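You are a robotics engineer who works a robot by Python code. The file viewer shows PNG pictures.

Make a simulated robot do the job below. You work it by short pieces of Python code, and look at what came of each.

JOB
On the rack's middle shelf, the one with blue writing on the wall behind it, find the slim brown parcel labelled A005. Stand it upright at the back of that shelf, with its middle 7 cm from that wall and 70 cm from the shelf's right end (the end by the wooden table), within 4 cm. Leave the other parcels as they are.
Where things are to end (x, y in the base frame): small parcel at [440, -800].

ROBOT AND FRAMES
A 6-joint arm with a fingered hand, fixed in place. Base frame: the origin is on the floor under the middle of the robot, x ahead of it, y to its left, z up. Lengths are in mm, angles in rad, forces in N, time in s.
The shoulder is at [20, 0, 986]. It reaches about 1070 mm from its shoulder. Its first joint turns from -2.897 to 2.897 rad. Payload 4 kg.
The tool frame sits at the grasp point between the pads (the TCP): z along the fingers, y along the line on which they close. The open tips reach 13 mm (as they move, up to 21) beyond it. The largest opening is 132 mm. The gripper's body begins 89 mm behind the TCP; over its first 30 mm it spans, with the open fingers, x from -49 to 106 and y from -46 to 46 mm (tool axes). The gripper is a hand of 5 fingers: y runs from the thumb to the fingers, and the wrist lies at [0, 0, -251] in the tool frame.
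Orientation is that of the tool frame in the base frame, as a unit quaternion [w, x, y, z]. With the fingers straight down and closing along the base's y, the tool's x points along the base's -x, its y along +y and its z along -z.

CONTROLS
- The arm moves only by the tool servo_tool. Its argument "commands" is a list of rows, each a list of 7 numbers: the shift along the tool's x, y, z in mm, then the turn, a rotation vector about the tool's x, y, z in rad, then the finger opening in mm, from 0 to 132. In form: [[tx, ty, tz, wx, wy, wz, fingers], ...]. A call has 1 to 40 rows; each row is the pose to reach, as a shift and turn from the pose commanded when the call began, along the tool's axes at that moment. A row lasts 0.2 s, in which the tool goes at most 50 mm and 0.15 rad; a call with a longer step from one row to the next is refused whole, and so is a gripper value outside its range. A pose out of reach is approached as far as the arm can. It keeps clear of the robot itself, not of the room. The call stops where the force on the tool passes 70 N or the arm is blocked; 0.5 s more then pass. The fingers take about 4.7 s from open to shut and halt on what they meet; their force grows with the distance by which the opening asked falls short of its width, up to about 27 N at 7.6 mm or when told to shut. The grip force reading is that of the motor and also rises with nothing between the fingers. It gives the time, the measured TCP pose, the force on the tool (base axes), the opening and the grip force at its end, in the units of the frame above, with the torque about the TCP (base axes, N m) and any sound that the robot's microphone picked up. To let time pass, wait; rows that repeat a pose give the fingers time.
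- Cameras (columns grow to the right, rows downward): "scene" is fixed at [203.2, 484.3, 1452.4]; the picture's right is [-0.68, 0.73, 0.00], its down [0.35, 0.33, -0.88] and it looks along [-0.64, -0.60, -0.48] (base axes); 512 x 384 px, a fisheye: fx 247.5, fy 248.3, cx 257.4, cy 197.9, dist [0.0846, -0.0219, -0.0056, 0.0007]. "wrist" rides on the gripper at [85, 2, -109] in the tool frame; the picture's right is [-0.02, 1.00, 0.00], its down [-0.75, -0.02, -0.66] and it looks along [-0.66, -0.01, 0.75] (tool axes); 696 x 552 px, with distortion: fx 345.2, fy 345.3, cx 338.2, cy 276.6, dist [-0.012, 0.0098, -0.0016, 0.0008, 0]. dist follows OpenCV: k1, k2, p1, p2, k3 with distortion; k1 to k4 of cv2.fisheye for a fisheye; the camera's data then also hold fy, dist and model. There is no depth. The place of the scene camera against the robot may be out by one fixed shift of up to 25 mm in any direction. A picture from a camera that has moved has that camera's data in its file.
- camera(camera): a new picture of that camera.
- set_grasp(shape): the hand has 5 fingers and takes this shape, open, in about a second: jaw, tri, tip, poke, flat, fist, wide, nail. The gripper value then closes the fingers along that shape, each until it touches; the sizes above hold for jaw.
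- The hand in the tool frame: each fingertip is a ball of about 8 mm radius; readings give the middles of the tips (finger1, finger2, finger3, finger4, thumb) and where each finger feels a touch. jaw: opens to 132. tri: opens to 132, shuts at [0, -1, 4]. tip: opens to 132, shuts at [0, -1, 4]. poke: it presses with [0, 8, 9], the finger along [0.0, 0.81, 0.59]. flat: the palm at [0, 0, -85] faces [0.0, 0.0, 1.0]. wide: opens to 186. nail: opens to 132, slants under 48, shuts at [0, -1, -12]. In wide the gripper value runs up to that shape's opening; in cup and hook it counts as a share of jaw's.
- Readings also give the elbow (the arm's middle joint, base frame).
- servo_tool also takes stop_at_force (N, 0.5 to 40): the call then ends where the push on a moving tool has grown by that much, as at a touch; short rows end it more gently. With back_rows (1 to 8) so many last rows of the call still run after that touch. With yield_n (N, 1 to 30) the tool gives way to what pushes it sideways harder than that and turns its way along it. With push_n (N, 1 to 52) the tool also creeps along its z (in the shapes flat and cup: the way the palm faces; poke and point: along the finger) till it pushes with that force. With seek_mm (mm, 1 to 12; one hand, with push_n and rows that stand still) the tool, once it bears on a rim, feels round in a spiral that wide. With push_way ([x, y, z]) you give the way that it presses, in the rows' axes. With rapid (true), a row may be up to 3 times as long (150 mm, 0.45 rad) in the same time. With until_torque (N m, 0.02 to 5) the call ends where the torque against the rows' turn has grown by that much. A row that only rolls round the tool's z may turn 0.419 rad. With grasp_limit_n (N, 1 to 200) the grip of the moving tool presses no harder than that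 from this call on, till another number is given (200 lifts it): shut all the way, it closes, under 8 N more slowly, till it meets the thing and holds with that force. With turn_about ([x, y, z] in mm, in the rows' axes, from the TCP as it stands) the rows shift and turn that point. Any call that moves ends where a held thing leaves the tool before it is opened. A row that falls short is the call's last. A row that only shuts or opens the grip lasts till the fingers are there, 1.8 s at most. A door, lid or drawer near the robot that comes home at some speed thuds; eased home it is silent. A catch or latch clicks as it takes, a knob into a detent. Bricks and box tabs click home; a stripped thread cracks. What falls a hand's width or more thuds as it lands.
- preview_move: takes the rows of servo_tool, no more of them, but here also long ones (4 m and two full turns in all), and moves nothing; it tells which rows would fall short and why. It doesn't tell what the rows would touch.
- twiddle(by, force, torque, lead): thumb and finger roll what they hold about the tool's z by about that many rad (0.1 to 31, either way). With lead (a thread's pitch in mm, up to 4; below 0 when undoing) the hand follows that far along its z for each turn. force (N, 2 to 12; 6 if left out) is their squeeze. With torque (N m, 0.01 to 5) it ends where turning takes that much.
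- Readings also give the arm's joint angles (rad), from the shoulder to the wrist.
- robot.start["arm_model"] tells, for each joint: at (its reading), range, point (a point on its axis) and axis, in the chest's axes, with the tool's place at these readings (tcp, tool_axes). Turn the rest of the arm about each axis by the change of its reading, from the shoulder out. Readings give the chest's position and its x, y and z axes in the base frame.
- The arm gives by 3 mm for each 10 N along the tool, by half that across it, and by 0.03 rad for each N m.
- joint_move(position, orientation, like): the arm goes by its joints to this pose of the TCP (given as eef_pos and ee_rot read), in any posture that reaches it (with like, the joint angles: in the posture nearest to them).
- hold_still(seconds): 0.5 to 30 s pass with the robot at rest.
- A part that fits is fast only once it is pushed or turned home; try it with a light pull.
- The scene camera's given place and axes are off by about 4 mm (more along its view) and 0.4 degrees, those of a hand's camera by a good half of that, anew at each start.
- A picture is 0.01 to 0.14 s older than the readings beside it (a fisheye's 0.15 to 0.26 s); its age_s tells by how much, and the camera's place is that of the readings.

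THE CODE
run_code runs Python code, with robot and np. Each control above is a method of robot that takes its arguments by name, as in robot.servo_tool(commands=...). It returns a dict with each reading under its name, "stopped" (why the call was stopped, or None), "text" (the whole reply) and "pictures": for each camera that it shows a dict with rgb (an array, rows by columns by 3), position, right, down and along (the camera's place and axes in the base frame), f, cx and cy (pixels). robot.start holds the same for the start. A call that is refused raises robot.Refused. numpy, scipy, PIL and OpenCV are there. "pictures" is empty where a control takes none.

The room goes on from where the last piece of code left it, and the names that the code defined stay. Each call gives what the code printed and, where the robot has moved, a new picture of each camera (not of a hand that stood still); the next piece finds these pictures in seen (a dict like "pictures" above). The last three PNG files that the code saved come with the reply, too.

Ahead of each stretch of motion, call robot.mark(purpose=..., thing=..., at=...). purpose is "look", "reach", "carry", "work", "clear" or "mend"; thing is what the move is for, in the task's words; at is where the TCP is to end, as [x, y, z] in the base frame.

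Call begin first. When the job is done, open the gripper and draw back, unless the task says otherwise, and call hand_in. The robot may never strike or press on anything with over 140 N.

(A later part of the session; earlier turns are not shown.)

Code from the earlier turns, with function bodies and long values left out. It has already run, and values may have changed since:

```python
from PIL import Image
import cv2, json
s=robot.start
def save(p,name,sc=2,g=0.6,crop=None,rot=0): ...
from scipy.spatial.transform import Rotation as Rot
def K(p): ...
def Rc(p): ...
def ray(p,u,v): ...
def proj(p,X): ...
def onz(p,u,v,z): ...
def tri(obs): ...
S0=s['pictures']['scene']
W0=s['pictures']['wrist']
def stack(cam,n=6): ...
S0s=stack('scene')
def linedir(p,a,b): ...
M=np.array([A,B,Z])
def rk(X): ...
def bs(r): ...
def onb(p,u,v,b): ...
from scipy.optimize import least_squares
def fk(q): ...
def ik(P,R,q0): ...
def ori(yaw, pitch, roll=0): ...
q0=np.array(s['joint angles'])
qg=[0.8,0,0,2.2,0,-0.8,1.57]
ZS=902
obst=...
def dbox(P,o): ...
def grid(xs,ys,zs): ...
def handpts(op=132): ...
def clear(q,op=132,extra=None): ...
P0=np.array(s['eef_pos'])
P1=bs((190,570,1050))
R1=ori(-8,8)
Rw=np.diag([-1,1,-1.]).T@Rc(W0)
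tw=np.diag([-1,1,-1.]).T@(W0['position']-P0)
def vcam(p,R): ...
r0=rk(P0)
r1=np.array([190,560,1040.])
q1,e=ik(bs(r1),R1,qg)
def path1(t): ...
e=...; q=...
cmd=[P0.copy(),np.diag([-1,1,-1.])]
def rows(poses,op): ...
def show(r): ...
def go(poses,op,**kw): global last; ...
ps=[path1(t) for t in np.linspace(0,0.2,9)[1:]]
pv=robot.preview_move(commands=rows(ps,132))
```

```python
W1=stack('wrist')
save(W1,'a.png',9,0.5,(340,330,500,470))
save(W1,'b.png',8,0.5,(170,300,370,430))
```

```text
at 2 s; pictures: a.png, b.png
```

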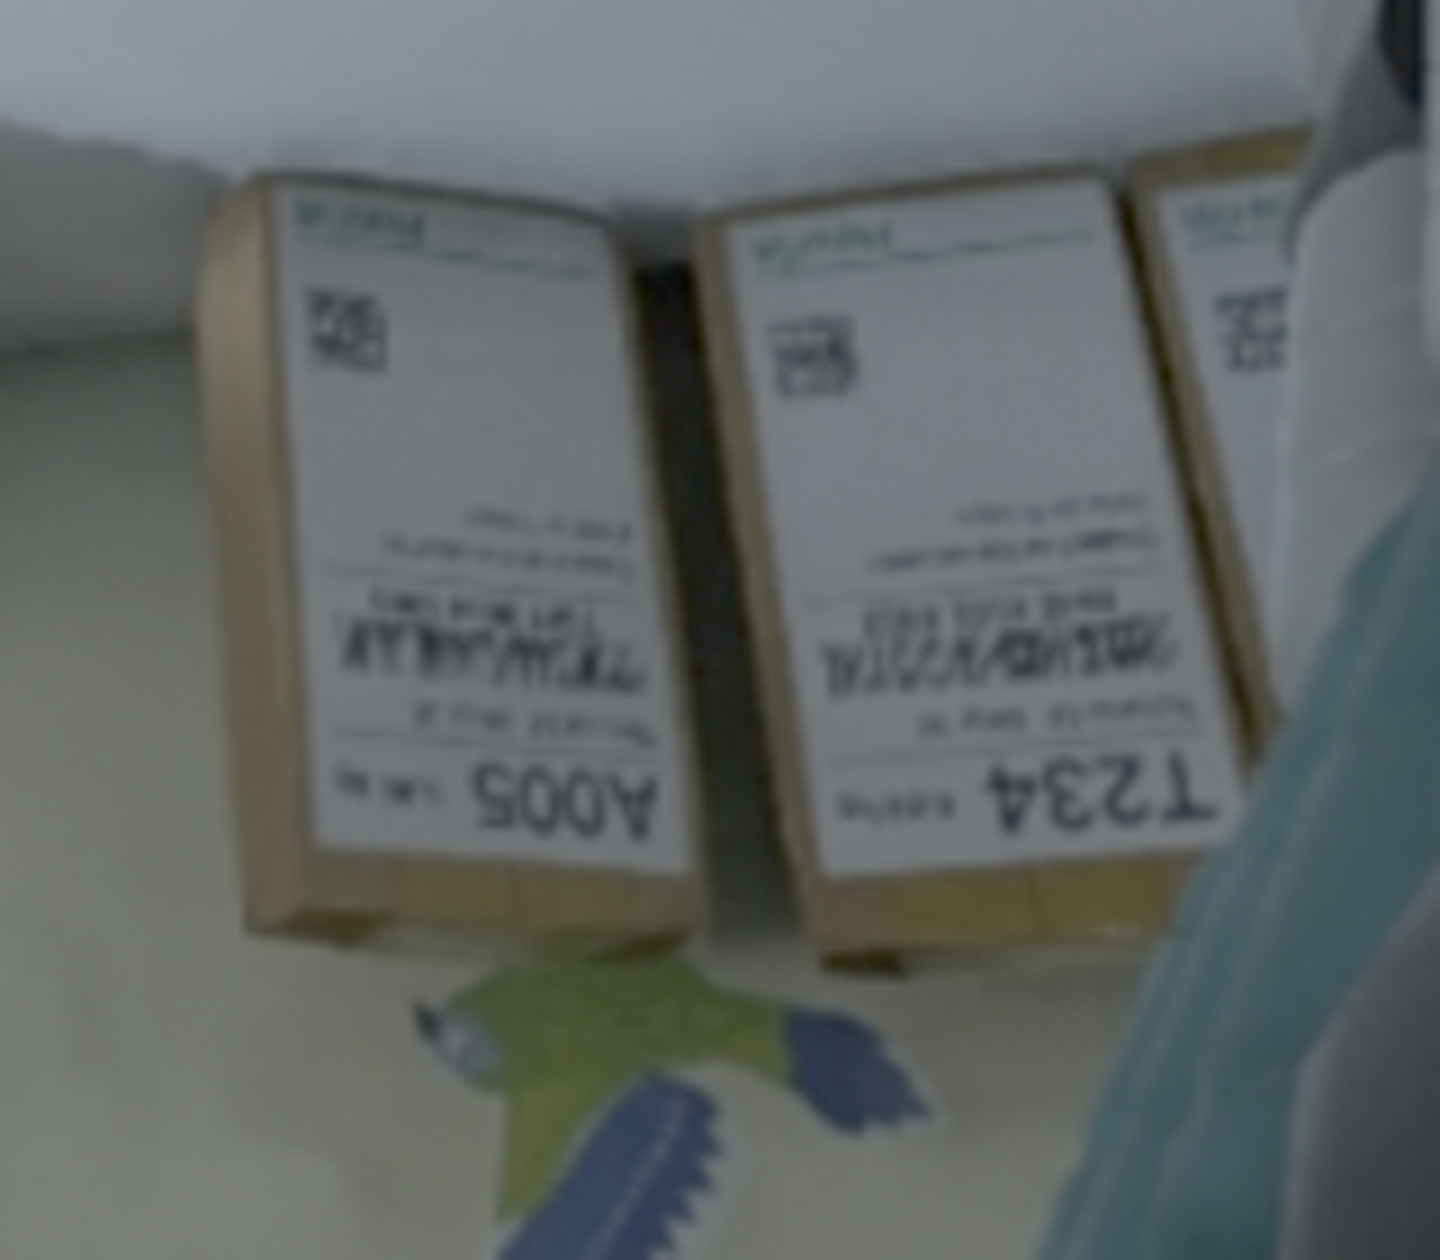

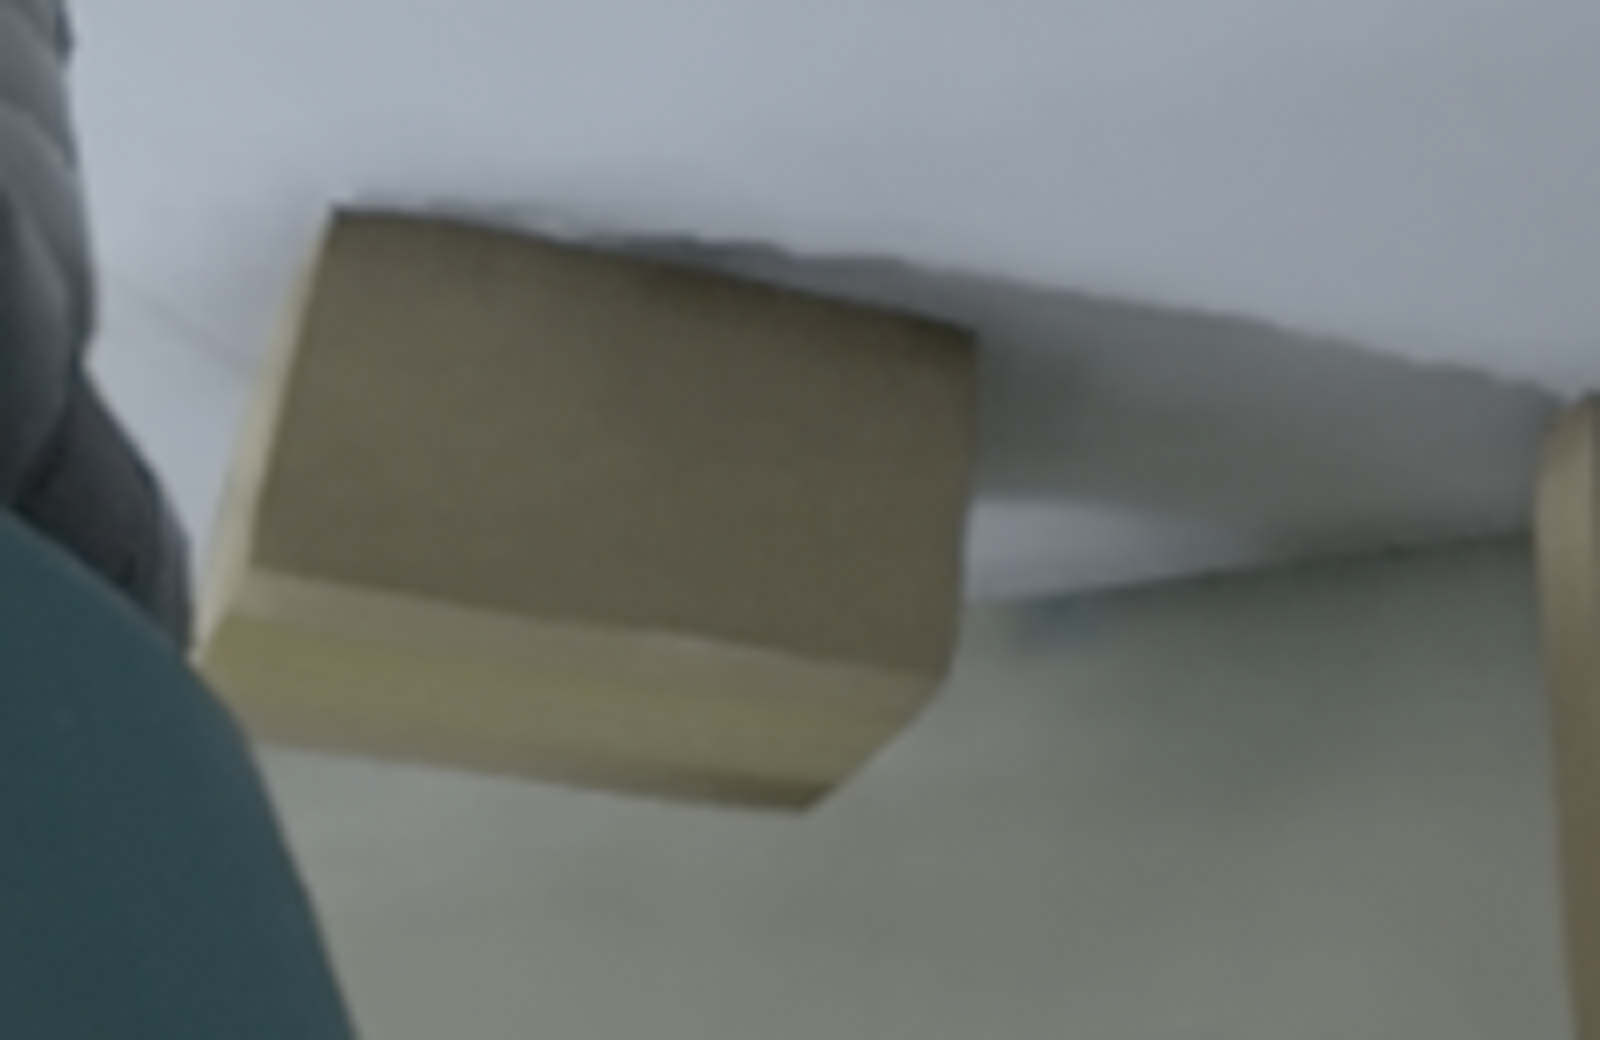

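```python
def px(u,v,sc,x0,y0): return (x0+(u+.5)/sc-.5,y0+(v+.5)/sc-.5)
a1=lambda u,v:px(u,v,9,340,330); a0=lambda u,v:px(u,v,5,0,270); b1=lambda u,v:px(u,v,8,170,300); sc0=lambda u,v:px(u,v,16,0,210)
for n,o in dict(A_bl=[(W0,*a0(200,260)),(W1,*a1(258,172))],A_br=[(W0,*a0(398,430)),(W1,*a1(620,215))],A_qr=[(W0,*a0(172,388)),(W1,*a1(346,331))],A_lab=[(W0,*a0(90,855)),(W1,*a1(690,876))],
  T_lab=[(W0,*a0(187,895)),(W1,*a1(828,878))],T_top=[(W0,*a0(113,965)),(W1,*a1(822,968))],
  box1=[(S0,*sc0(447,762)),(W1,*b1(333,208))],box2=[(S0,*sc0(312,525)),(W1,*b1(250,567))],seam=[(W0,154,43.5),(W1,262.5,126),(S0,425/6,110+1343/6)]).items():
    X,e=tri(o);print(n,rk(X).round(1),np.round(e,1).tolist())
for z in (890,900):
    print(z)
    for n,uv in dict(A1=a1(258,172),A2=a1(620,215),A3=a1(200,205),T1=a1(690,215),T2=a1(1115,165),N1=a1(1130,160),bx1=b1(333,208),bx2=b1(975,335),wall=b1(1500,540),wall2=b1(1100,592),front=(350,228),front2=(350,203)).items(): print(n,rk(onz(W1,*uv,z)).round(1))
```

```text
A_bl [142.8 867.1 880.8] [[0.1, 0.4], [-0.2, -0.3]]
A_br [210.8 917.5 878.9] [[0.1, 0.6], [-0.4, -0.4]]
A_qr [157.4 872.3 915.3] [[0.1, 0.6], [-0.3, -0.4]]
A_lab [ 207.5  907.5 1015.7] [[0.1, 0.9], [-0.5, -0.5]]
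T_lab [ 231.9  918.2 1015.6] [[0.1, 1.0], [-0.5, -0.6]]
T_top [ 227.3  940.  1027.5] [[0.1, 0.4], [-0.2, -0.3]]
box1 [-38.1 645.  920.9] [[0.8, 1.1], [-0.2, 3.6]]
box2 [-52.1 665.8 979.5] [[1.4, 1.0], [1.6, 4.3]]
seam [ 50.3 550.9 591.9] [[2.8, 2.2], [0.1, 1.8], [0.8, -0.4]]
890
A1 [147.1 848.6 890. ]
A2 [213.5 893.8 890. ]
A3 [132.  860.2 890. ]
T1 [227.4 898.6 890. ]
T2 [312.5 902.6 890. ]
N1 [315.5 901.2 890. ]
bx1 [-70.7 682.6 890. ]
bx2 [ 27.5 776.3 890. ]
wall [105.1 926.2 890. ]
wall2 [ -3.4 926.1 890. ]
front [201.7 540.8 890. ]
front2 [211.6 506.5 890. ]
900
A1 [151.7 827.2 900. ]
A2 [215.6 870.7 900. ]
A3 [137.2 838.4 900. ]
T1 [228.9 875.4 900. ]
T2 [310.9 879.3 900. ]
N1 [313.7 877.8 900. ]
bx1 [-58.  667.4 900. ]
bx2 [ 36.5 757.6 900. ]
wall [111.2 901.9 900. ]
wall2 [  6.8 901.8 900. ]
front [204.2 530.9 900. ]
front2 [213.7 497.9 900. ]
at 2 s; pictures: none, as the robot has not moved
```

```python
ZS=884
obst={'shelf':((0,745,ZS-20),(2000,205,20),0),'upper':((0,745,1216),(2000,205,18),0),'upar':((0,750,1340),(2000,170,100),0),'wall':((0,1046,1000),(2000,100,1000),0),
 'box':((-55,768,ZS+46),(70,42,46),43)}
for r,y,p in [((150,890,985),54,10),((150,890,985),54,20),((150,890,985),54,30),((150,890,1000),54,15),((-270,860,985),30,20),((-270,860,985),45,20),((-270,860,985),54,20),((170,900,980),-36,5)]:
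    q,e=ik(bs(r),ori(y,p),qg);print(r,y,p,q,round(e,1),[rk(x).round() for x in fk(q)[2][3:6]],clear(q,60))
qc=np.array(last['joint angles']);rc=rk(cmd[0])
r2=np.array([140,610,1025.]);R2=ori(3,6);q2,e=ik(bs(r2),R2,qg);print(q2,e)
qc,_=ik(cmd[0],cmd[1],qc)
def path2(t):
    r=rc+(r2-rc)*np.array([t,t**1.5,1-(1-t)**2]);return bs(r),fk(qc+(q2-qc)*t)[1]
q=qc
for t in np.linspace(0,1,11):
    p,R=path2(t);q,e=ik(p,R,q);c=clear(q)
    print(round(t,1),q.round(2),round(e),c['shelf'],c['upper'],c['box'])
c=vcam(bs(r2),R2);print(proj(c,[bs(x) for x in [(143,867,882),(143,867,1030),(210,917,882),(210,917,1030),(20,795,882),(-80,700,882),(-250,878,882)]]).round().tolist())
```

```text
(150, 890, 985) 54 10 [ 0.983  1.158  0.     0.874 -1.104 -0.03   1.155] 0.0 [array([ -67.,  439., 1131.]), array([-117.,  697., 1045.]), array([ -50.,  744., 1029.])] {'shelf': (54, 82), 'upper': (73, 38), 'upar': (115, 91), 'wall': (5, 111), 'box': (-9, -9)}
(150, 890, 985) 54 20 [ 0.964  1.115  0.     0.831 -1.028  0.168  1.23 ] 0.0 [array([ -58.,  434., 1149.]), array([-105.,  699., 1087.]), array([ -41.,  751., 1071.])] {'shelf': (54, 113), 'upper': (53, 14), 'upar': (95, 66), 'wall': (1, 106), 'box': (19, 21)}
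(150, 890, 985) 54 30 [ 0.939  1.113  0.     0.706 -0.985  0.397  1.332] 0.0 [array([ -48.,  435., 1150.]), array([ -89.,  707., 1122.]), array([ -26.,  762., 1111.])] {'shelf': (55, 141), 'upper': (38, 2), 'upar': (80, 49), 'wall': (-1, 98), 'box': (38, 49)}
(150, 890, 1000) 54 15 [ 0.975  1.118  0.     0.847 -1.065  0.08   1.215] 0.0 [array([ -63.,  434., 1148.]), array([-112.,  697., 1081.]), array([ -46.,  747., 1065.])] {'shelf': (69, 112), 'upper': (48, 17), 'upar': (90, 69), 'wall': (3, 108), 'box': (20, 20)}
(-270, 860, 985) 30 20 [ 1.452  1.235  0.     0.551 -1.123  0.262  1.365] 0.0 [array([-257.,  364., 1097.]), array([-426.,  581., 1079.]), array([-388.,  655., 1071.])] {'shelf': (54, 113), 'upper': (53, 63), 'upar': (95, 109), 'wall': (38, 183), 'box': (116, 184)}
(-270, 860, 985) 45 20 [ 1.474  1.346  0.     0.309 -1.314  0.315  1.442] 49.1 [array([-270.,  365., 1048.]), array([-444.,  579., 1065.]), array([-395.,  647., 1063.])] {'shelf': (51, 106), 'upper': (58, 82), 'upar': (100, 125), 'wall': (61, 197), 'box': (92, 184)}
(-270, 860, 985) 54 20 [ 1.48   1.348  0.     0.317 -1.386  0.318  1.401] 81.8 [array([-272.,  364., 1047.]), array([-448.,  576., 1061.]), array([-394.,  641., 1060.])] {'shelf': (50, 103), 'upper': (61, 86), 'upar': (103, 128), 'wall': (77, 205), 'box': (69, 181)}
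(170, 900, 980) -36 5 [ 0.272  1.255  0.     0.73   1.147 -0.085  1.947] 0.0 [array([ 236.,  401., 1089.]), array([ 368.,  632., 1016.]), array([ 317.,  697., 1002.])] {'shelf': (47, 61), 'upper': (90, 90), 'upar': (132, 143), 'wall': (5, 142), 'box': (132, 204)}
[ 0.273  0.542  0.     2.449  1.085 -1.041  2.645] 5.286997698082623e-13
0.0 [ 0.08  0.04  0.    2.    0.31  0.96 -0.84] 0 (203, 361) (109, 146) (402, 495)
0.1 [ 0.02  0.02  0.    2.08  0.43  0.81 -0.46] 0 (200, 356) (95, 161) (400, 495)
0.2 [-0.04  0.02  0.    2.16  0.56  0.65 -0.07] 0 (190, 346) (90, 170) (363, 492)
0.3 [-0.09  0.05  0.    2.22  0.67  0.49  0.31] 0 (191, 331) (93, 174) (335, 486)
0.4 [-0.13  0.1   0.    2.29  0.78  0.32  0.7 ] 0 (174, 312) (90, 175) (314, 475)
0.5 [-0.14  0.17  0.    2.34  0.88  0.14  1.08] 0 (132, 288) (78, 173) (295, 459)
0.6 [-0.13  0.25  0.    2.4   0.96 -0.05  1.46] 0 (99, 262) (71, 170) (272, 437)
0.7 [-0.08  0.34  0.    2.45  1.05 -0.27  1.84] 0 (80, 232) (70, 166) (244, 409)
0.8 [ 0.    0.43  0.    2.48  1.13 -0.5   2.2 ] 0 (89, 202) (59, 159) (210, 375)
0.9 [ 0.12  0.51  0.    2.49  1.19 -0.77  2.52] 0 (108, 172) (50, 151) (174, 335)
1.0 [ 0.27  0.54  0.    2.45  1.08 -1.04  2.64] 0 (93, 144) (49, 139) (141, 289)
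[[347.0, 195.0], [347.0, 54.0], [298.0, 173.0], [282.0, 40.0], [462.0, 235.0], [602.0, 310.0], [682.0, 193.0]]
at 2 s; pictures: none, as the robot has not moved
```

```python
def resample(f,dp=40,dr=0.14,n=None):
    ts=np.linspace(0,1,401);ps=[f(t) for t in ts]
    c=np.r_[0,np.cumsum([max(np.linalg.norm(b[0]-a[0])/dp,Rot.from_matrix(b[1]@a[1].T).magnitude()/dr) for a,b in zip(ps,ps[1:])])]
    n=n or int(np.ceil(c[-1]))+1
    w=np.ones(n);w[0]=w[-1]=0.5
    return [f(t) for t in np.interp(np.cumsum(w)/w.sum()*c[-1],c,ts)]
ps=resample(path2);print(len(ps))
pv=robot.preview_move(commands=rows(ps,132));print(pv['text'])
if 'every row is in reach' in pv['text']:
    robot.mark(purpose='reach',thing='slim brown parcel labelled A005',at=[float(x) for x in ps[-1][0]])
    r=go(ps,np.linspace(132,104,len(ps)))
```

```text
26
every row is in reach
fingertips at the last pose, as now bent (base frame): [[485.0, -395.0, 1060.0], [483.0, -394.0, 1037.0], [481.0, -392.0, 1013.0], [479.0, -390.0, 990.0], [582.0, -280.0, 1025.0]]
stopped None tcp [ 140.6  609.9 1027.5] err [0.4 0.5 2.5] [ 0.001 -0.003  0.002]
clock: 7.8
eef_pos: [529.0, -334.5, 1027.5]
ee_rot: [0.24, 0.692, -0.268, 0.625]
contact_force: [-0.1, 0.7, -0.1]
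moment: [0.0, 0.01, 0.01]
opening: 104.1
grasp_force: 0.2
shape: jaw
fingertips: [[34.8, 59.2, 4.2], [11.8, 60.0, 4.4], [-11.8, 59.7, 5.0], [-35.3, 60.4, 4.5], [0.5, -61.8, 3.8]]
joint angles: [0.267, 0.543, 0.0, 2.447, 1.089, -1.035, 2.651]
elbow: [283.2, -70.4, 1356.3]
joints allow a turn about the tool's z of: [0.349, -5.585]
chest position: [1.0, 0.6, 985.6]
chest axes: [[1.0, 0.0, 0.0], [0.0, 1.0, 0.0], [0.0, 0.0, 1.0]]
at 8 s; pictures: scene, wrist
```

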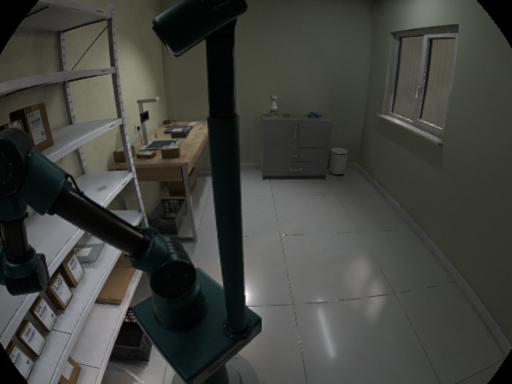

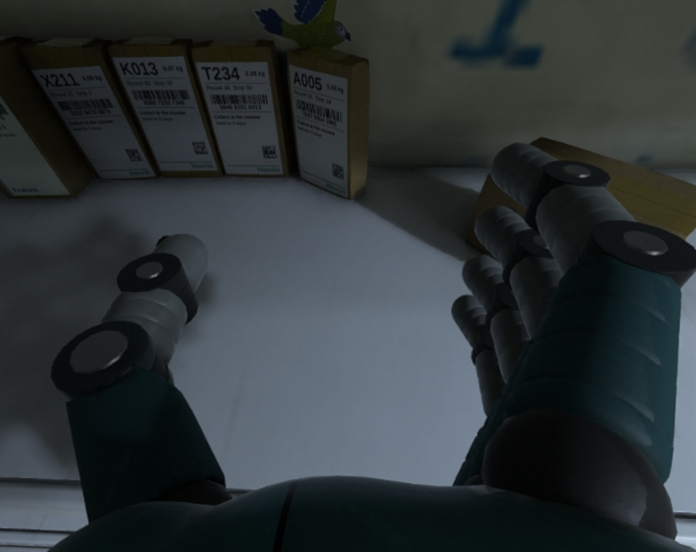

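```python
W2=stack('wrist');S2=stack('scene')
save(W2,'a.png',8,0.5,(230,20,400,210))
save(W2,'b.png',5,0.5,(400,100,696,300))
save(S2,'c.png',6,0.6,(0,60,200,330))
```

```text
at 8 s; pictures: a.png, b.png, c.png
```

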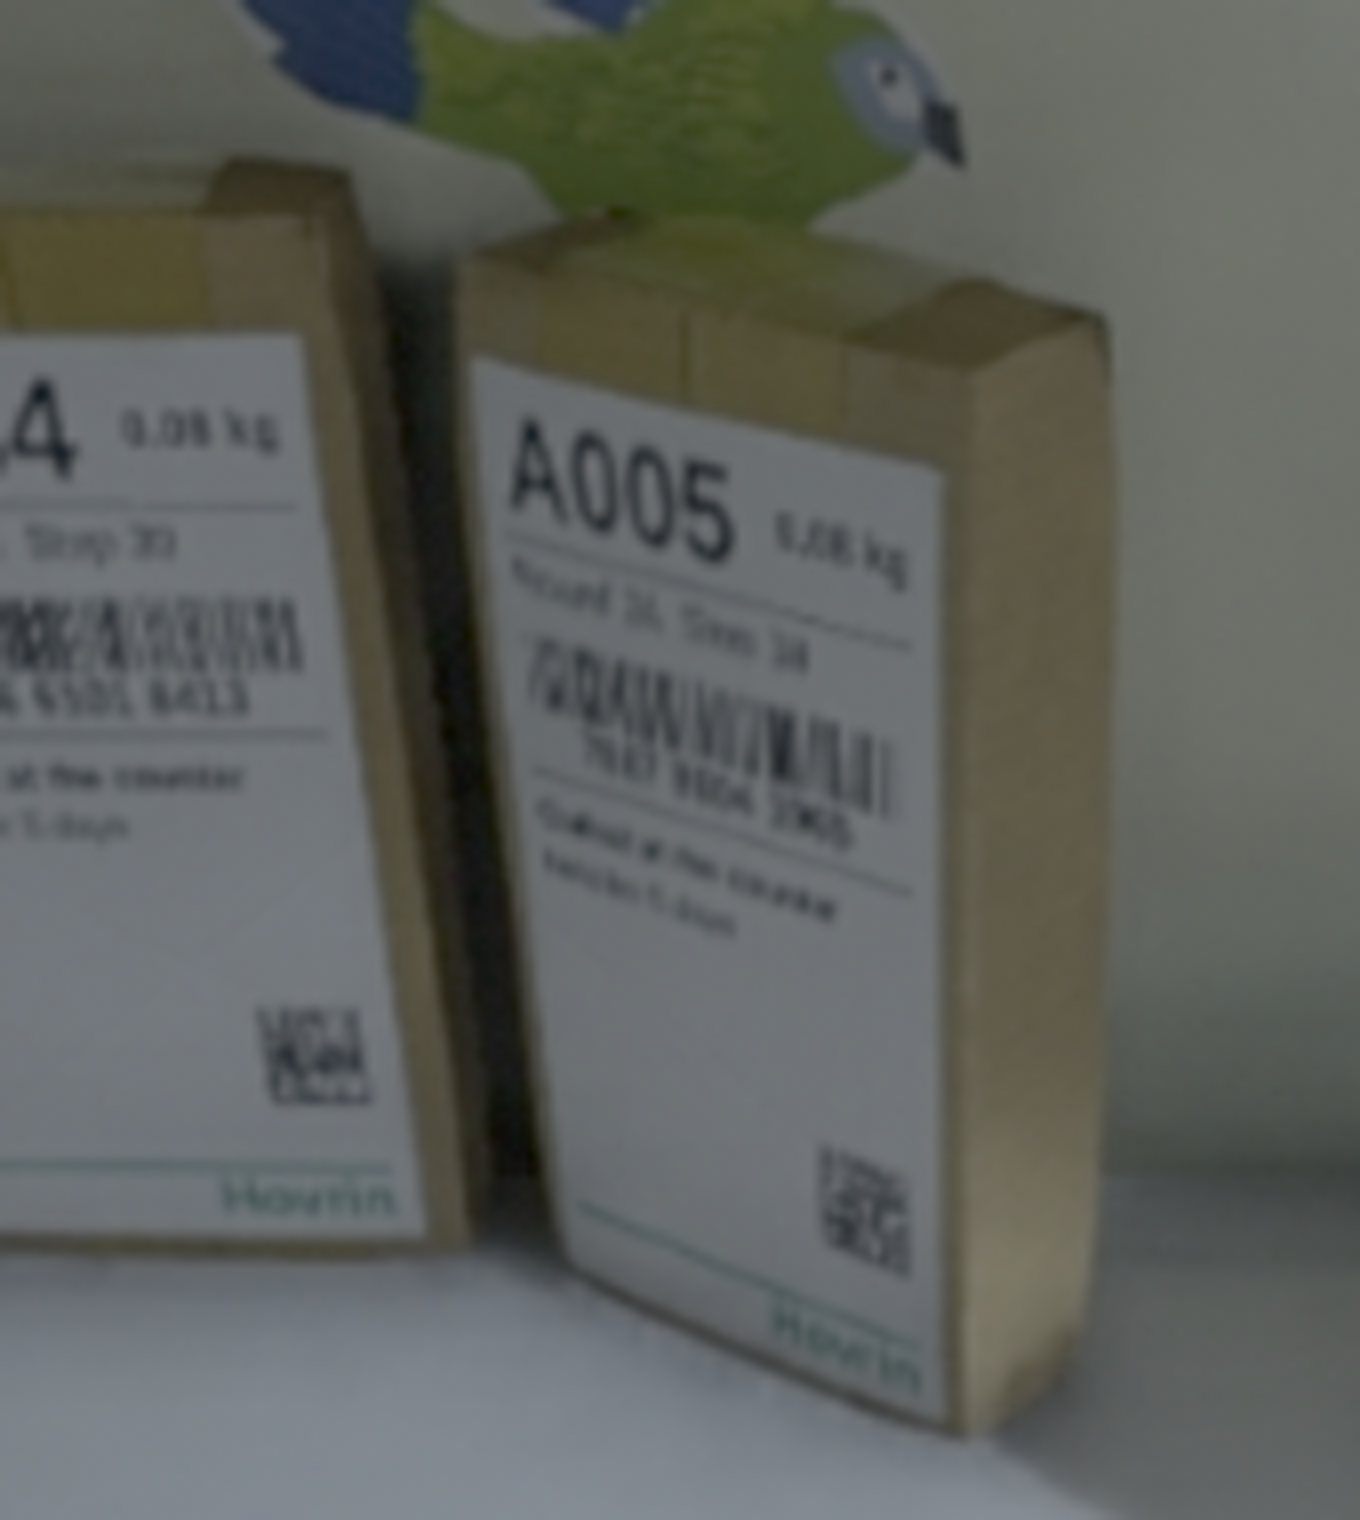

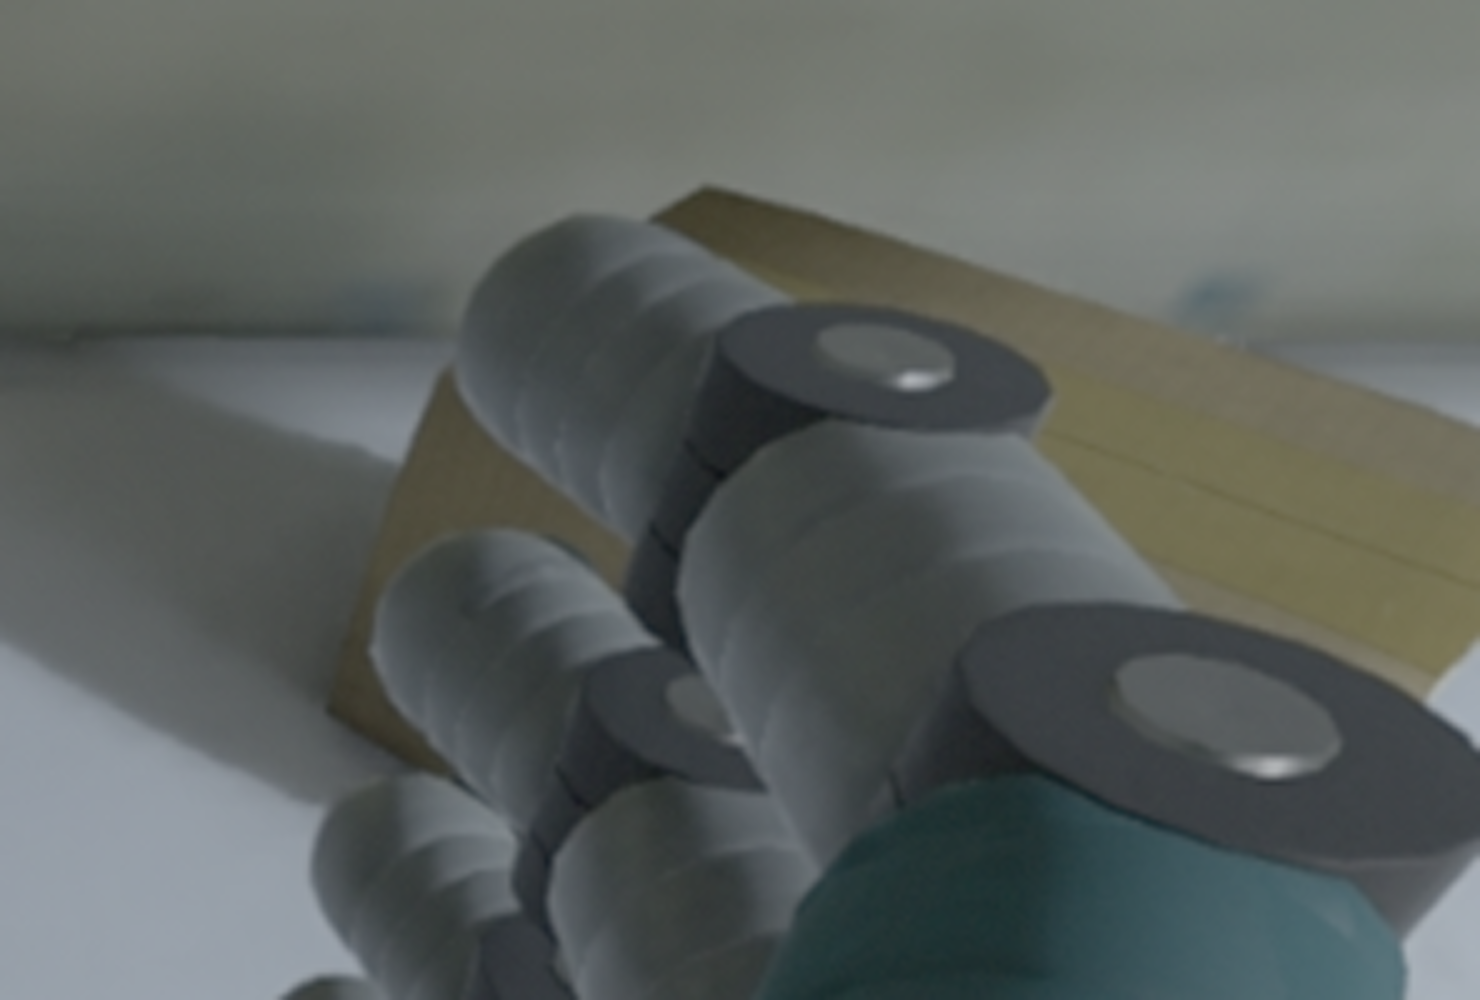

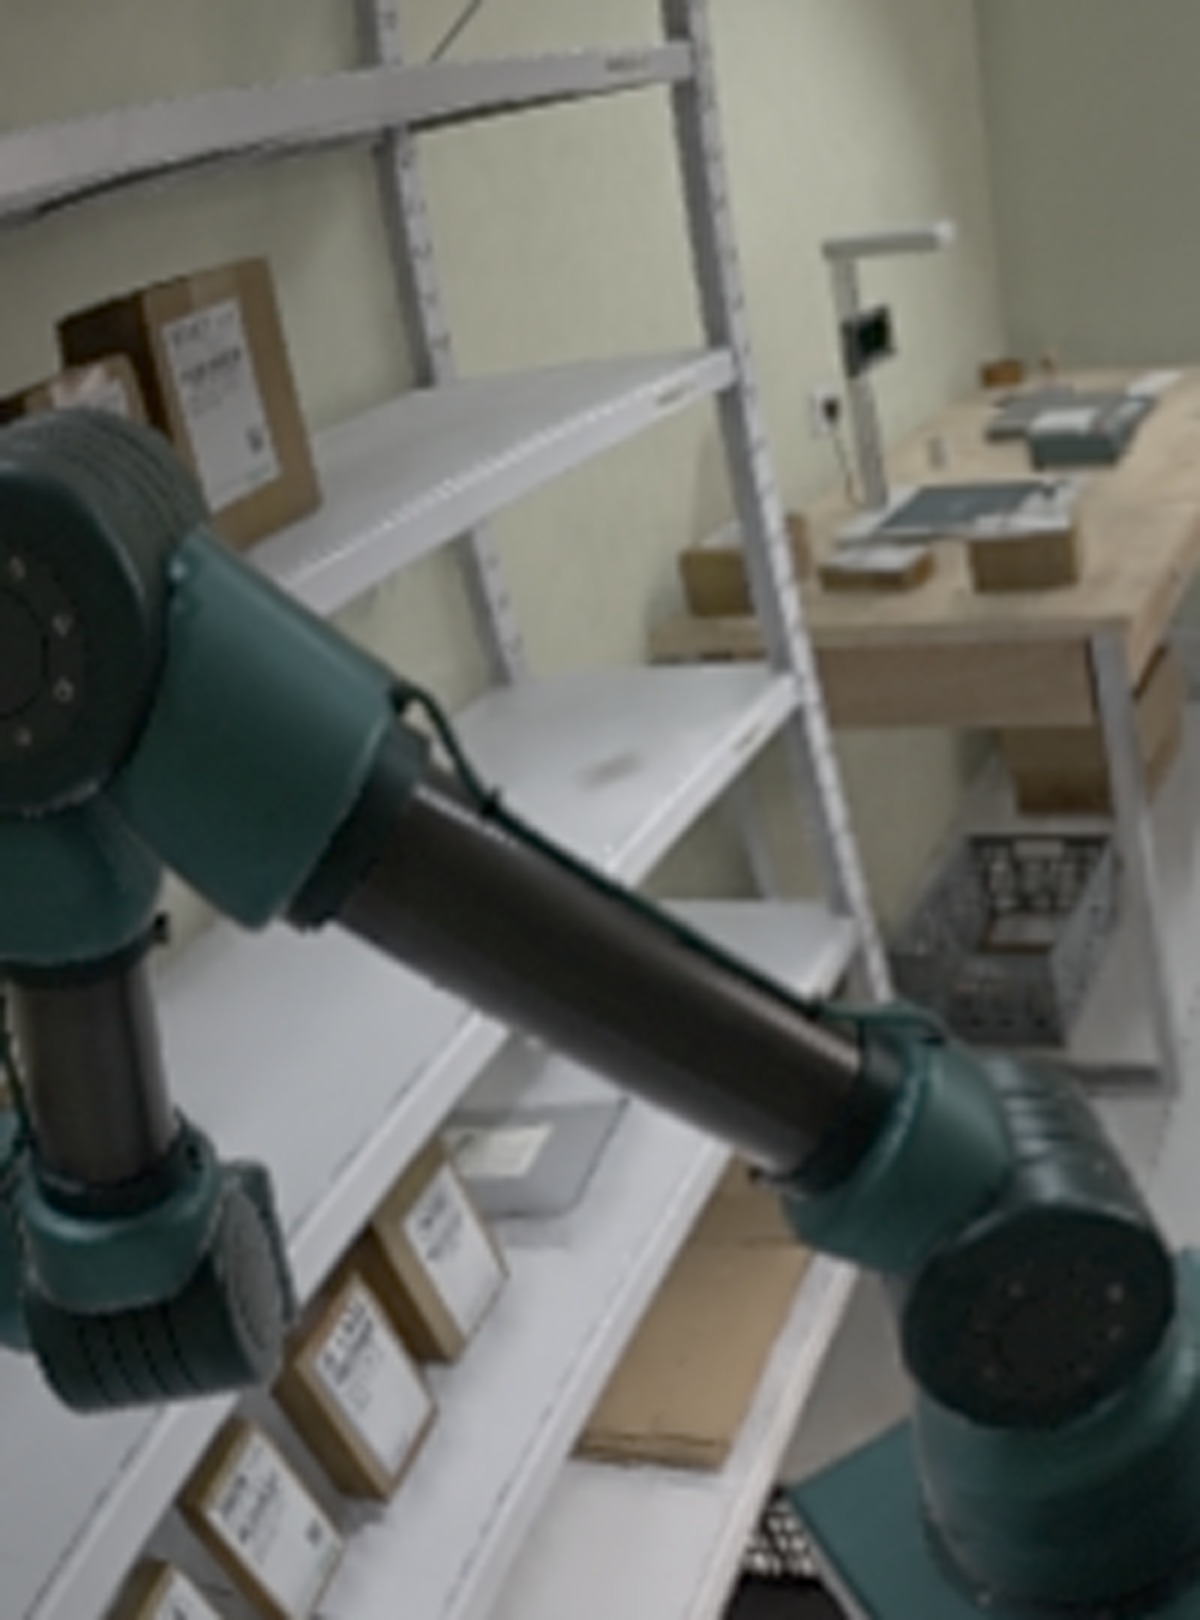

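```python
a2=lambda u,v:px(u,v,8,230,20); b2=lambda u,v:px(u,v,5,400,100); c2=lambda u,v:px(u,v,6,0,60)
OBS=dict(A_br=[(W0,*a0(200,260)),(W1,*a1(258,172)),(W2,*a2(965,1440))],A_bl=[(W0,*a0(398,430)),(W1,*a1(620,215)),(W2,*a2(563,1278))],
 A_qr=[(W0,*a0(172,388)),(W1,*a1(346,331)),(W2,*a2(865,1210))],A_labL=[(W0,*a0(90,855)),(W1,*a1(690,876)),(W2,*a2(470,353))],A_labR=[(W1,*a1(318,845)),(W2,*a2(945,473))],
 A_tr=[(W1,*a1(303,905)),(W2,*a2(975,372))],A_trb=[(W1,*a1(247,932)),(W2,*a2(1107,317))],A_tl=[(W1,*a1(708,928)),(W2,*a2(450,262))],
 T_lab=[(W0,*a0(187,895)),(W1,*a1(828,878)),(W2,*a2(303,333))],T_topb=[(W0,*a0(113,965)),(W1,*a1(822,968)),(W2,*a2(348,172))],T_qr=[(W1,*a1(814,356)),(W2,*a2(315,1055))],T_b=[(W1,*a1(690,215)),(W2,*a2(470,1250))],
 tail=[(W0,*a0(110,1092)),(W1,*a1(930,1112)),(W2,*a2(240,-3))],beak=[(W1,*a1(416,1002)),(W2,*a2(963,165))],
 box_b=[(W1,*b1(975,335)),(W2,*b2(325,712))],box_tb=[(W1,*b1(808,812)),(W2,*b2(706,185))],spot=[(W1,*b1(1060,615)),(W2,*b2(385,310))])
for n,o in OBS.items():
    X,e=tri(o);print(n,rk(X).round(1),np.round(e,1).tolist())
for z in (880,885,890):
    print(z,'front',rk(onz(W2,40,481,z)),rk(onz(W2,40,520,z)),rk(onz(W1,350,228,z)),'wall',rk(onz(W2,*b2(300,337),z)),'box',rk(onz(W2,*b2(325,712),z)))
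```

```text
A_br [143.1 861.8 882.7] [[0.6, -0.3], [-0.7, -0.5], [-0.7, -1.4]]
A_bl [210.5 910.9 880.7] [[0.7, -0.3], [-0.9, -0.8], [-0.7, -2.0]]
A_qr [157.4 869.7 915.8] [[0.4, 0.1], [-0.6, -0.6], [-0.5, -1.2]]
A_labL [ 207.4  908.  1014.9] [[0.4, 0.3], [-0.5, -1.0], [-0.2, -1.6]]
A_labR [ 145.5  866.7 1013.4] [[-0.4, -1.0], [-0.4, -1.9]]
A_tr [ 141.9  867.4 1023.5] [[-0.3, -0.9], [-0.3, -1.8]]
A_trb [ 126.6  887.9 1023.1] [[-0.2, -0.7], [-0.2, -1.3]]
A_tl [ 209.5  911.9 1023.8] [[-0.2, -0.8], [-0.3, -1.4]]
T_lab [ 231.8  920.8 1014.1] [[0.3, 0.3], [-0.6, -1.2], [-0.3, -1.8]]
T_topb [ 227.3  941.2 1026.8] [[0.2, 0.1], [-0.2, -0.6], [-0.1, -1.0]]
T_qr [246.2 915.4 915.7] [[-0.4, -0.6], [-0.4, -1.0]]
T_b [225.8 914.  882.3] [[-0.4, -0.5], [-0.4, -0.8]]
tail [ 242.9  959.  1047.2] [[-0.1, -1.6], [-0.0, -2.5], [-1.2, -6.2]]
beak [ 145.5  953.3 1024.3] [[-0.2, -0.9], [-0.2, -1.6]]
box_b [ 24.7 780.2 887.5] [[-0.4, -0.2], [-0.7, -0.4]]
box_tb [-44.2 852.3 963.4] [[-0.9, -0.2], [-1.7, -0.6]]
spot [-22.6 942.3 887.7] [[-0.4, -0.3], [-0.6, -0.5]]
880 front [329.925 553.213 880.   ] [316.607 533.688 880.   ] [199.125 550.611 880.   ] wall [ -2.577 940.555 880.   ] box [ 20.617 788.266 880.   ]
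885 front [325.874 552.316 885.   ] [312.831 533.193 885.   ] [200.39  545.681 885.   ] wall [  0.231 931.668 885.   ] box [ 22.947 782.52  885.   ]
890 front [321.823 551.419 890.   ] [309.055 532.699 890.   ] [201.654 540.751 890.   ] wall [  3.039 922.781 890.   ] box [ 25.276 776.775 890.   ]
at 8 s; pictures: none, as the robot has not moved
```

```python
ZS=881
bx1=onz(W1,*b1(333,208),883);bx1t=onz(W1,*b1(250,567),963);bx2t=onz(W1,*b1(950,680),963);print(rk(bx1),rk(bx1t),rk(bx2t))
seam,_=tri([(W0,154,43.5),(W1,262.5,126)]);print('seam',rk(seam))
kp=[(bx1,sc0(447,762)),(np.r_[bx1[:2],963],sc0(312,525)),(bs((22,785,882)),sc0(62,975)),(seam,px(425,1343,6,0,110))]
def fres(d):
    c=dict(S0);c['position']=S0['position']+bs(d)
    return np.r_[np.concatenate([proj(c,X)[0]-uv for X,uv in kp]),d/15]
r=least_squares(fres,np.zeros(3));print(r.x,r.fun)
SC=dict(S2);SC['position']=S0['position']+bs(r.x)
for c in (S2,SC):
    print('upper',[rk(onb(c,*c2(u,v),533)).round() for u,v in [(330,615),(730,388),(725,352)]],[rk(onb(c,u/6,110+v/6,533)).round() for u,v in [(0,535)]])
    print('this',[rk(onb(c,*c2(u,v),533)).round() for u,v in [(795,678),(797,708)]],'end',rk(onz(c,*c2(700,665),881)),rk(onz(c,*c2(560,675),881)))
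U=np.array([0.815,0.58,0]);U/=np.linalg.norm(U);N=np.array([-U[1],U[0],0])
PC=np.array([176.3,887.3,952.5])+13.3*N;print('parcel centre',PC)
obst={'shelf':((0,740,ZS-20),(2000,208,20),0),'upper':((0,740,1214),(2000,208,20),0),'wall':((0,1045,1000),(2000,100,1000),0),
 'box':((-61,773,ZS+42),(70,48,42),42),'A':(tuple(PC),(42,13.5,72),35.4),'T':((270,929,954),(44,14,73),0)}
def handpts(op=132):
    w=op/2+8
    f=[[x+dx,y+dy,z] for x in (-35,-12,12,35) for dx in (-9,9) for y,z,d in ((w,13,3),(w,5,8),(w+8,-20,10),(min(w+18,70),-45,12),(40,-85,12)) for dy in (-d,d)]
    t=[[dx,-(y+dy),z] for dx in (-10,10) for y,z,d in ((w+2,11,3),(w+2,3,8),(w+12,-20,10),(min(w+22,74),-45,12),(40,-85,12)) for dy in (-d,d)]
    return np.r_[f,t,grid([-51,0,51],[-46,0,46],[-89,-113,-138]),grid([-40,0,40],[-40,0,40],[-160,-180]),grid([70,115],[-25,25],[-150,-85])]
def clear(q,op=132):
    p,R,pts,ax=fk(q);H=(handpts(op)@R.T+p)@M.T
    arm=np.r_[np.linspace(pts[1],pts[3],10),np.linspace(pts[3],pts[4],10),np.linspace(pts[4],pts[5],4),np.linspace(pts[5],pts[6],4)]@M.T
    rad=np.r_[[58]*10,[58,55,50,45,40,36,36,42,48,52],[50]*4,[48,45,42,40]]
    return {k:(int(dbox(H,o).min()),int((dbox(arm,o)-rad).min())) for k,o in obst.items()}
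Rg=ori(54.6,20);zg=rk(Rg[:,2])
G=PC-U*(41.5-26);G[2]=980;PG=G-zg*68;print(G,PG)
rc=rk(cmd[0]);C1=rc+[-30,90,-5];C2=PG-zg*60+[0,0,-15]
def bez(t,*P):
    P=[np.array(p,float) for p in P]
    while len(P)>1:P=[a+(b-a)*t for a,b in zip(P,P[1:])]
    return P[0]
def path3(t): return bs(bez(t,rc,C1,C2,PG)),ori(3+51.6*(1-(1-t)**1.5),6+14*t)
q=np.array(last['joint angles'])
for t in np.linspace(0,1,11):
    p,R=path3(t);q,e=ik(p,R,q);print(round(t,1),rk(p).round(),q.round(2),round(e),clear(q,104-48*t))
for t in np.linspace(0,1,5):
    q,e=ik(bs(PG+(G-PG)*t),Rg,q);print(q.round(2),round(e),clear(q,56))
```

```text
[-79.644 693.216 883.   ] [-73.537 686.035 963.   ] [ 23.832 784.311 963.   ]
seam [ 37.47  565.819 554.926]
[  4.706 -22.426   2.659] [ 0.749  0.021  0.713 -0.896 -1.76   0.649  0.529  0.337  0.314 -1.495
  0.177]
upper [array([-257.,  533., 1209.]), array([-843.,  533., 1211.]), array([-845.,  533., 1245.])] [array([  30.,  533., 1210.])]
this [array([-859.,  533.,  905.]), array([-849.,  533.,  875.])] end [-967.695  709.634  881.   ] [-959.918  898.337  881.   ]
upper [array([-275.,  533., 1204.]), array([-879.,  533., 1206.]), array([-881.,  533., 1242.])] [array([  21.,  533., 1205.])]
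this [array([-895.,  533.,  891.]), array([-885.,  533.,  860.])] end [-969.749  691.446  881.   ] [-961.935  881.027  881.   ]
parcel centre [168.588 898.136 952.5  ]
[155.96  889.149 980.   ] [ 103.874  852.133 1003.257]
0.0 [ 140.  610. 1025.] [ 0.27  0.54  0.    2.45  1.08 -1.04  2.64] 0 {'shelf': (98, 152), 'upper': (45, 141), 'wall': (314, 475), 'box': (157, 304), 'A': (242, 393), 'T': (297, 454)}
0.1 [ 130.  638. 1023.] [ 0.61  0.44  0.    2.37 -0.01 -1.11  1.56] 0 {'shelf': (97, 140), 'upper': (42, 123), 'wall': (277, 444), 'box': (128, 262), 'A': (209, 364), 'T': (278, 432)}
0.2 [ 120.  667. 1021.] [ 0.84  0.5   0.    2.27 -0.63 -0.95  0.98] 0 {'shelf': (94, 131), 'upper': (36, 94), 'wall': (242, 409), 'box': (99, 217), 'A': (178, 335), 'T': (257, 409)}
0.3 [ 110.  696. 1019.] [ 0.94  0.57  0.    2.15 -0.82 -0.74  0.83] 0 {'shelf': (92, 130), 'upper': (35, 70), 'wall': (207, 371), 'box': (70, 174), 'A': (149, 307), 'T': (237, 386)}
0.4 [ 101.  725. 1017.] [ 1.    0.63  0.    2.   -0.9  -0.55  0.81] 0 {'shelf': (90, 132), 'upper': (34, 47), 'wall': (174, 333), 'box': (39, 133), 'A': (123, 280), 'T': (215, 366)}
0.5 [  93.  753. 1014.] [ 1.04  0.69  0.    1.83 -0.95 -0.38  0.82] 0 {'shelf': (87, 134), 'upper': (33, 25), 'wall': (144, 294), 'box': (16, 99), 'A': (101, 257), 'T': (196, 347)}
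0.6 [  88.  779. 1012.] [ 1.06  0.76  0.    1.66 -0.99 -0.23  0.87] 0 {'shelf': (85, 135), 'upper': (33, 11), 'wall': (116, 257), 'box': (11, 73), 'A': (83, 236), 'T': (180, 330)}
0.7 [  86.  802. 1009.] [ 1.07  0.83  0.    1.48 -1.03 -0.1   0.93] 0 {'shelf': (82, 137), 'upper': (33, 5), 'wall': (92, 223), 'box': (14, 59), 'A': (67, 219), 'T': (165, 315)}
0.8 [  87.  823. 1007.] [ 1.07  0.9   0.    1.3  -1.06  0.01  1.  ] 0 {'shelf': (80, 139), 'upper': (32, 0), 'wall': (72, 193), 'box': (19, 56), 'A': (51, 203), 'T': (152, 300)}
0.9 [  93.  840. 1005.] [ 1.06  0.97  0.    1.13 -1.09  0.1   1.08] 0 {'shelf': (78, 141), 'upper': (32, 0), 'wall': (56, 168), 'box': (20, 57), 'A': (38, 188), 'T': (137, 286)}
1.0 [ 104.  852. 1003.] [ 1.04  1.01  0.    1.02 -1.09  0.16  1.14] 0 {'shelf': (76, 144), 'upper': (31, 1), 'wall': (45, 151), 'box': (21, 60), 'A': (25, 171), 'T': (121, 269)}
[ 1.04  1.01  0.    1.02 -1.09  0.16  1.14] 0 {'shelf': (76, 144), 'upper': (31, 1), 'wall': (45, 151), 'box': (21, 60), 'A': (25, 171), 'T': (121, 269)}
[ 1.02  1.04  0.    0.98 -1.08  0.16  1.16] 0 {'shelf': (70, 138), 'upper': (37, 4), 'wall': (36, 142), 'box': (23, 54), 'A': (16, 155), 'T': (106, 252)}
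[ 1.    1.06  0.    0.93 -1.06  0.16  1.18] 0 {'shelf': (64, 132), 'upper': (43, 8), 'wall': (26, 133), 'box': (22, 48), 'A': (14, 138), 'T': (91, 236)}
[ 0.98  1.09  0.    0.88 -1.05  0.16  1.2 ] 0 {'shelf': (59, 126), 'upper': (48, 15), 'wall': (17, 123), 'box': (21, 42), 'A': (14, 121), 'T': (75, 220)}
[ 0.96  1.12  0.    0.83 -1.03  0.17  1.23] 0 {'shelf': (53, 121), 'upper': (54, 22), 'wall': (8, 114), 'box': (26, 37), 'A': (14, 105), 'T': (60, 203)}
at 8 s; pictures: none, as the robot has not moved
```

```python
def overlay(p,q,name,crop,sc=6):
    a=(255*(np.array(p['rgb'])/255.)**.55).astype(np.uint8)[crop[1]:crop[3],crop[0]:crop[2]];a=cv2.resize(a,None,fx=sc,fy=sc,interpolation=cv2.INTER_CUBIC)
    _,_,pts,ax=fk(q)
    f=lambda X:tuple(int(v) for v in (proj(p,X)[0]+.5-crop[:2])*sc)
    for i,j in ((1,3),(3,4),(4,5),(5,6)):
        for t in np.linspace(0,1,10):
            c=pts[i]+(pts[j]-pts[i])*t;n=np.cross(pts[j]-pts[i],c-p['position']);n/=np.linalg.norm(n)
            cv2.circle(a,f(c),3,(255,0,0),-1)
            for r_,col in ((30,(255,255,0)),(50,(255,0,255))):
                for sg in (-1,1): cv2.circle(a,f(c+sg*n*r_),3,col,-1)
    Image.fromarray(a).save(name)
overlay(S0s,q0,'a.png',(0,40,220,300),5)
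overlay(S2,np.array(last['joint angles']),'b.png',(0,100,220,320),6)
```

```text
at 8 s; pictures: a.png, b.png
```

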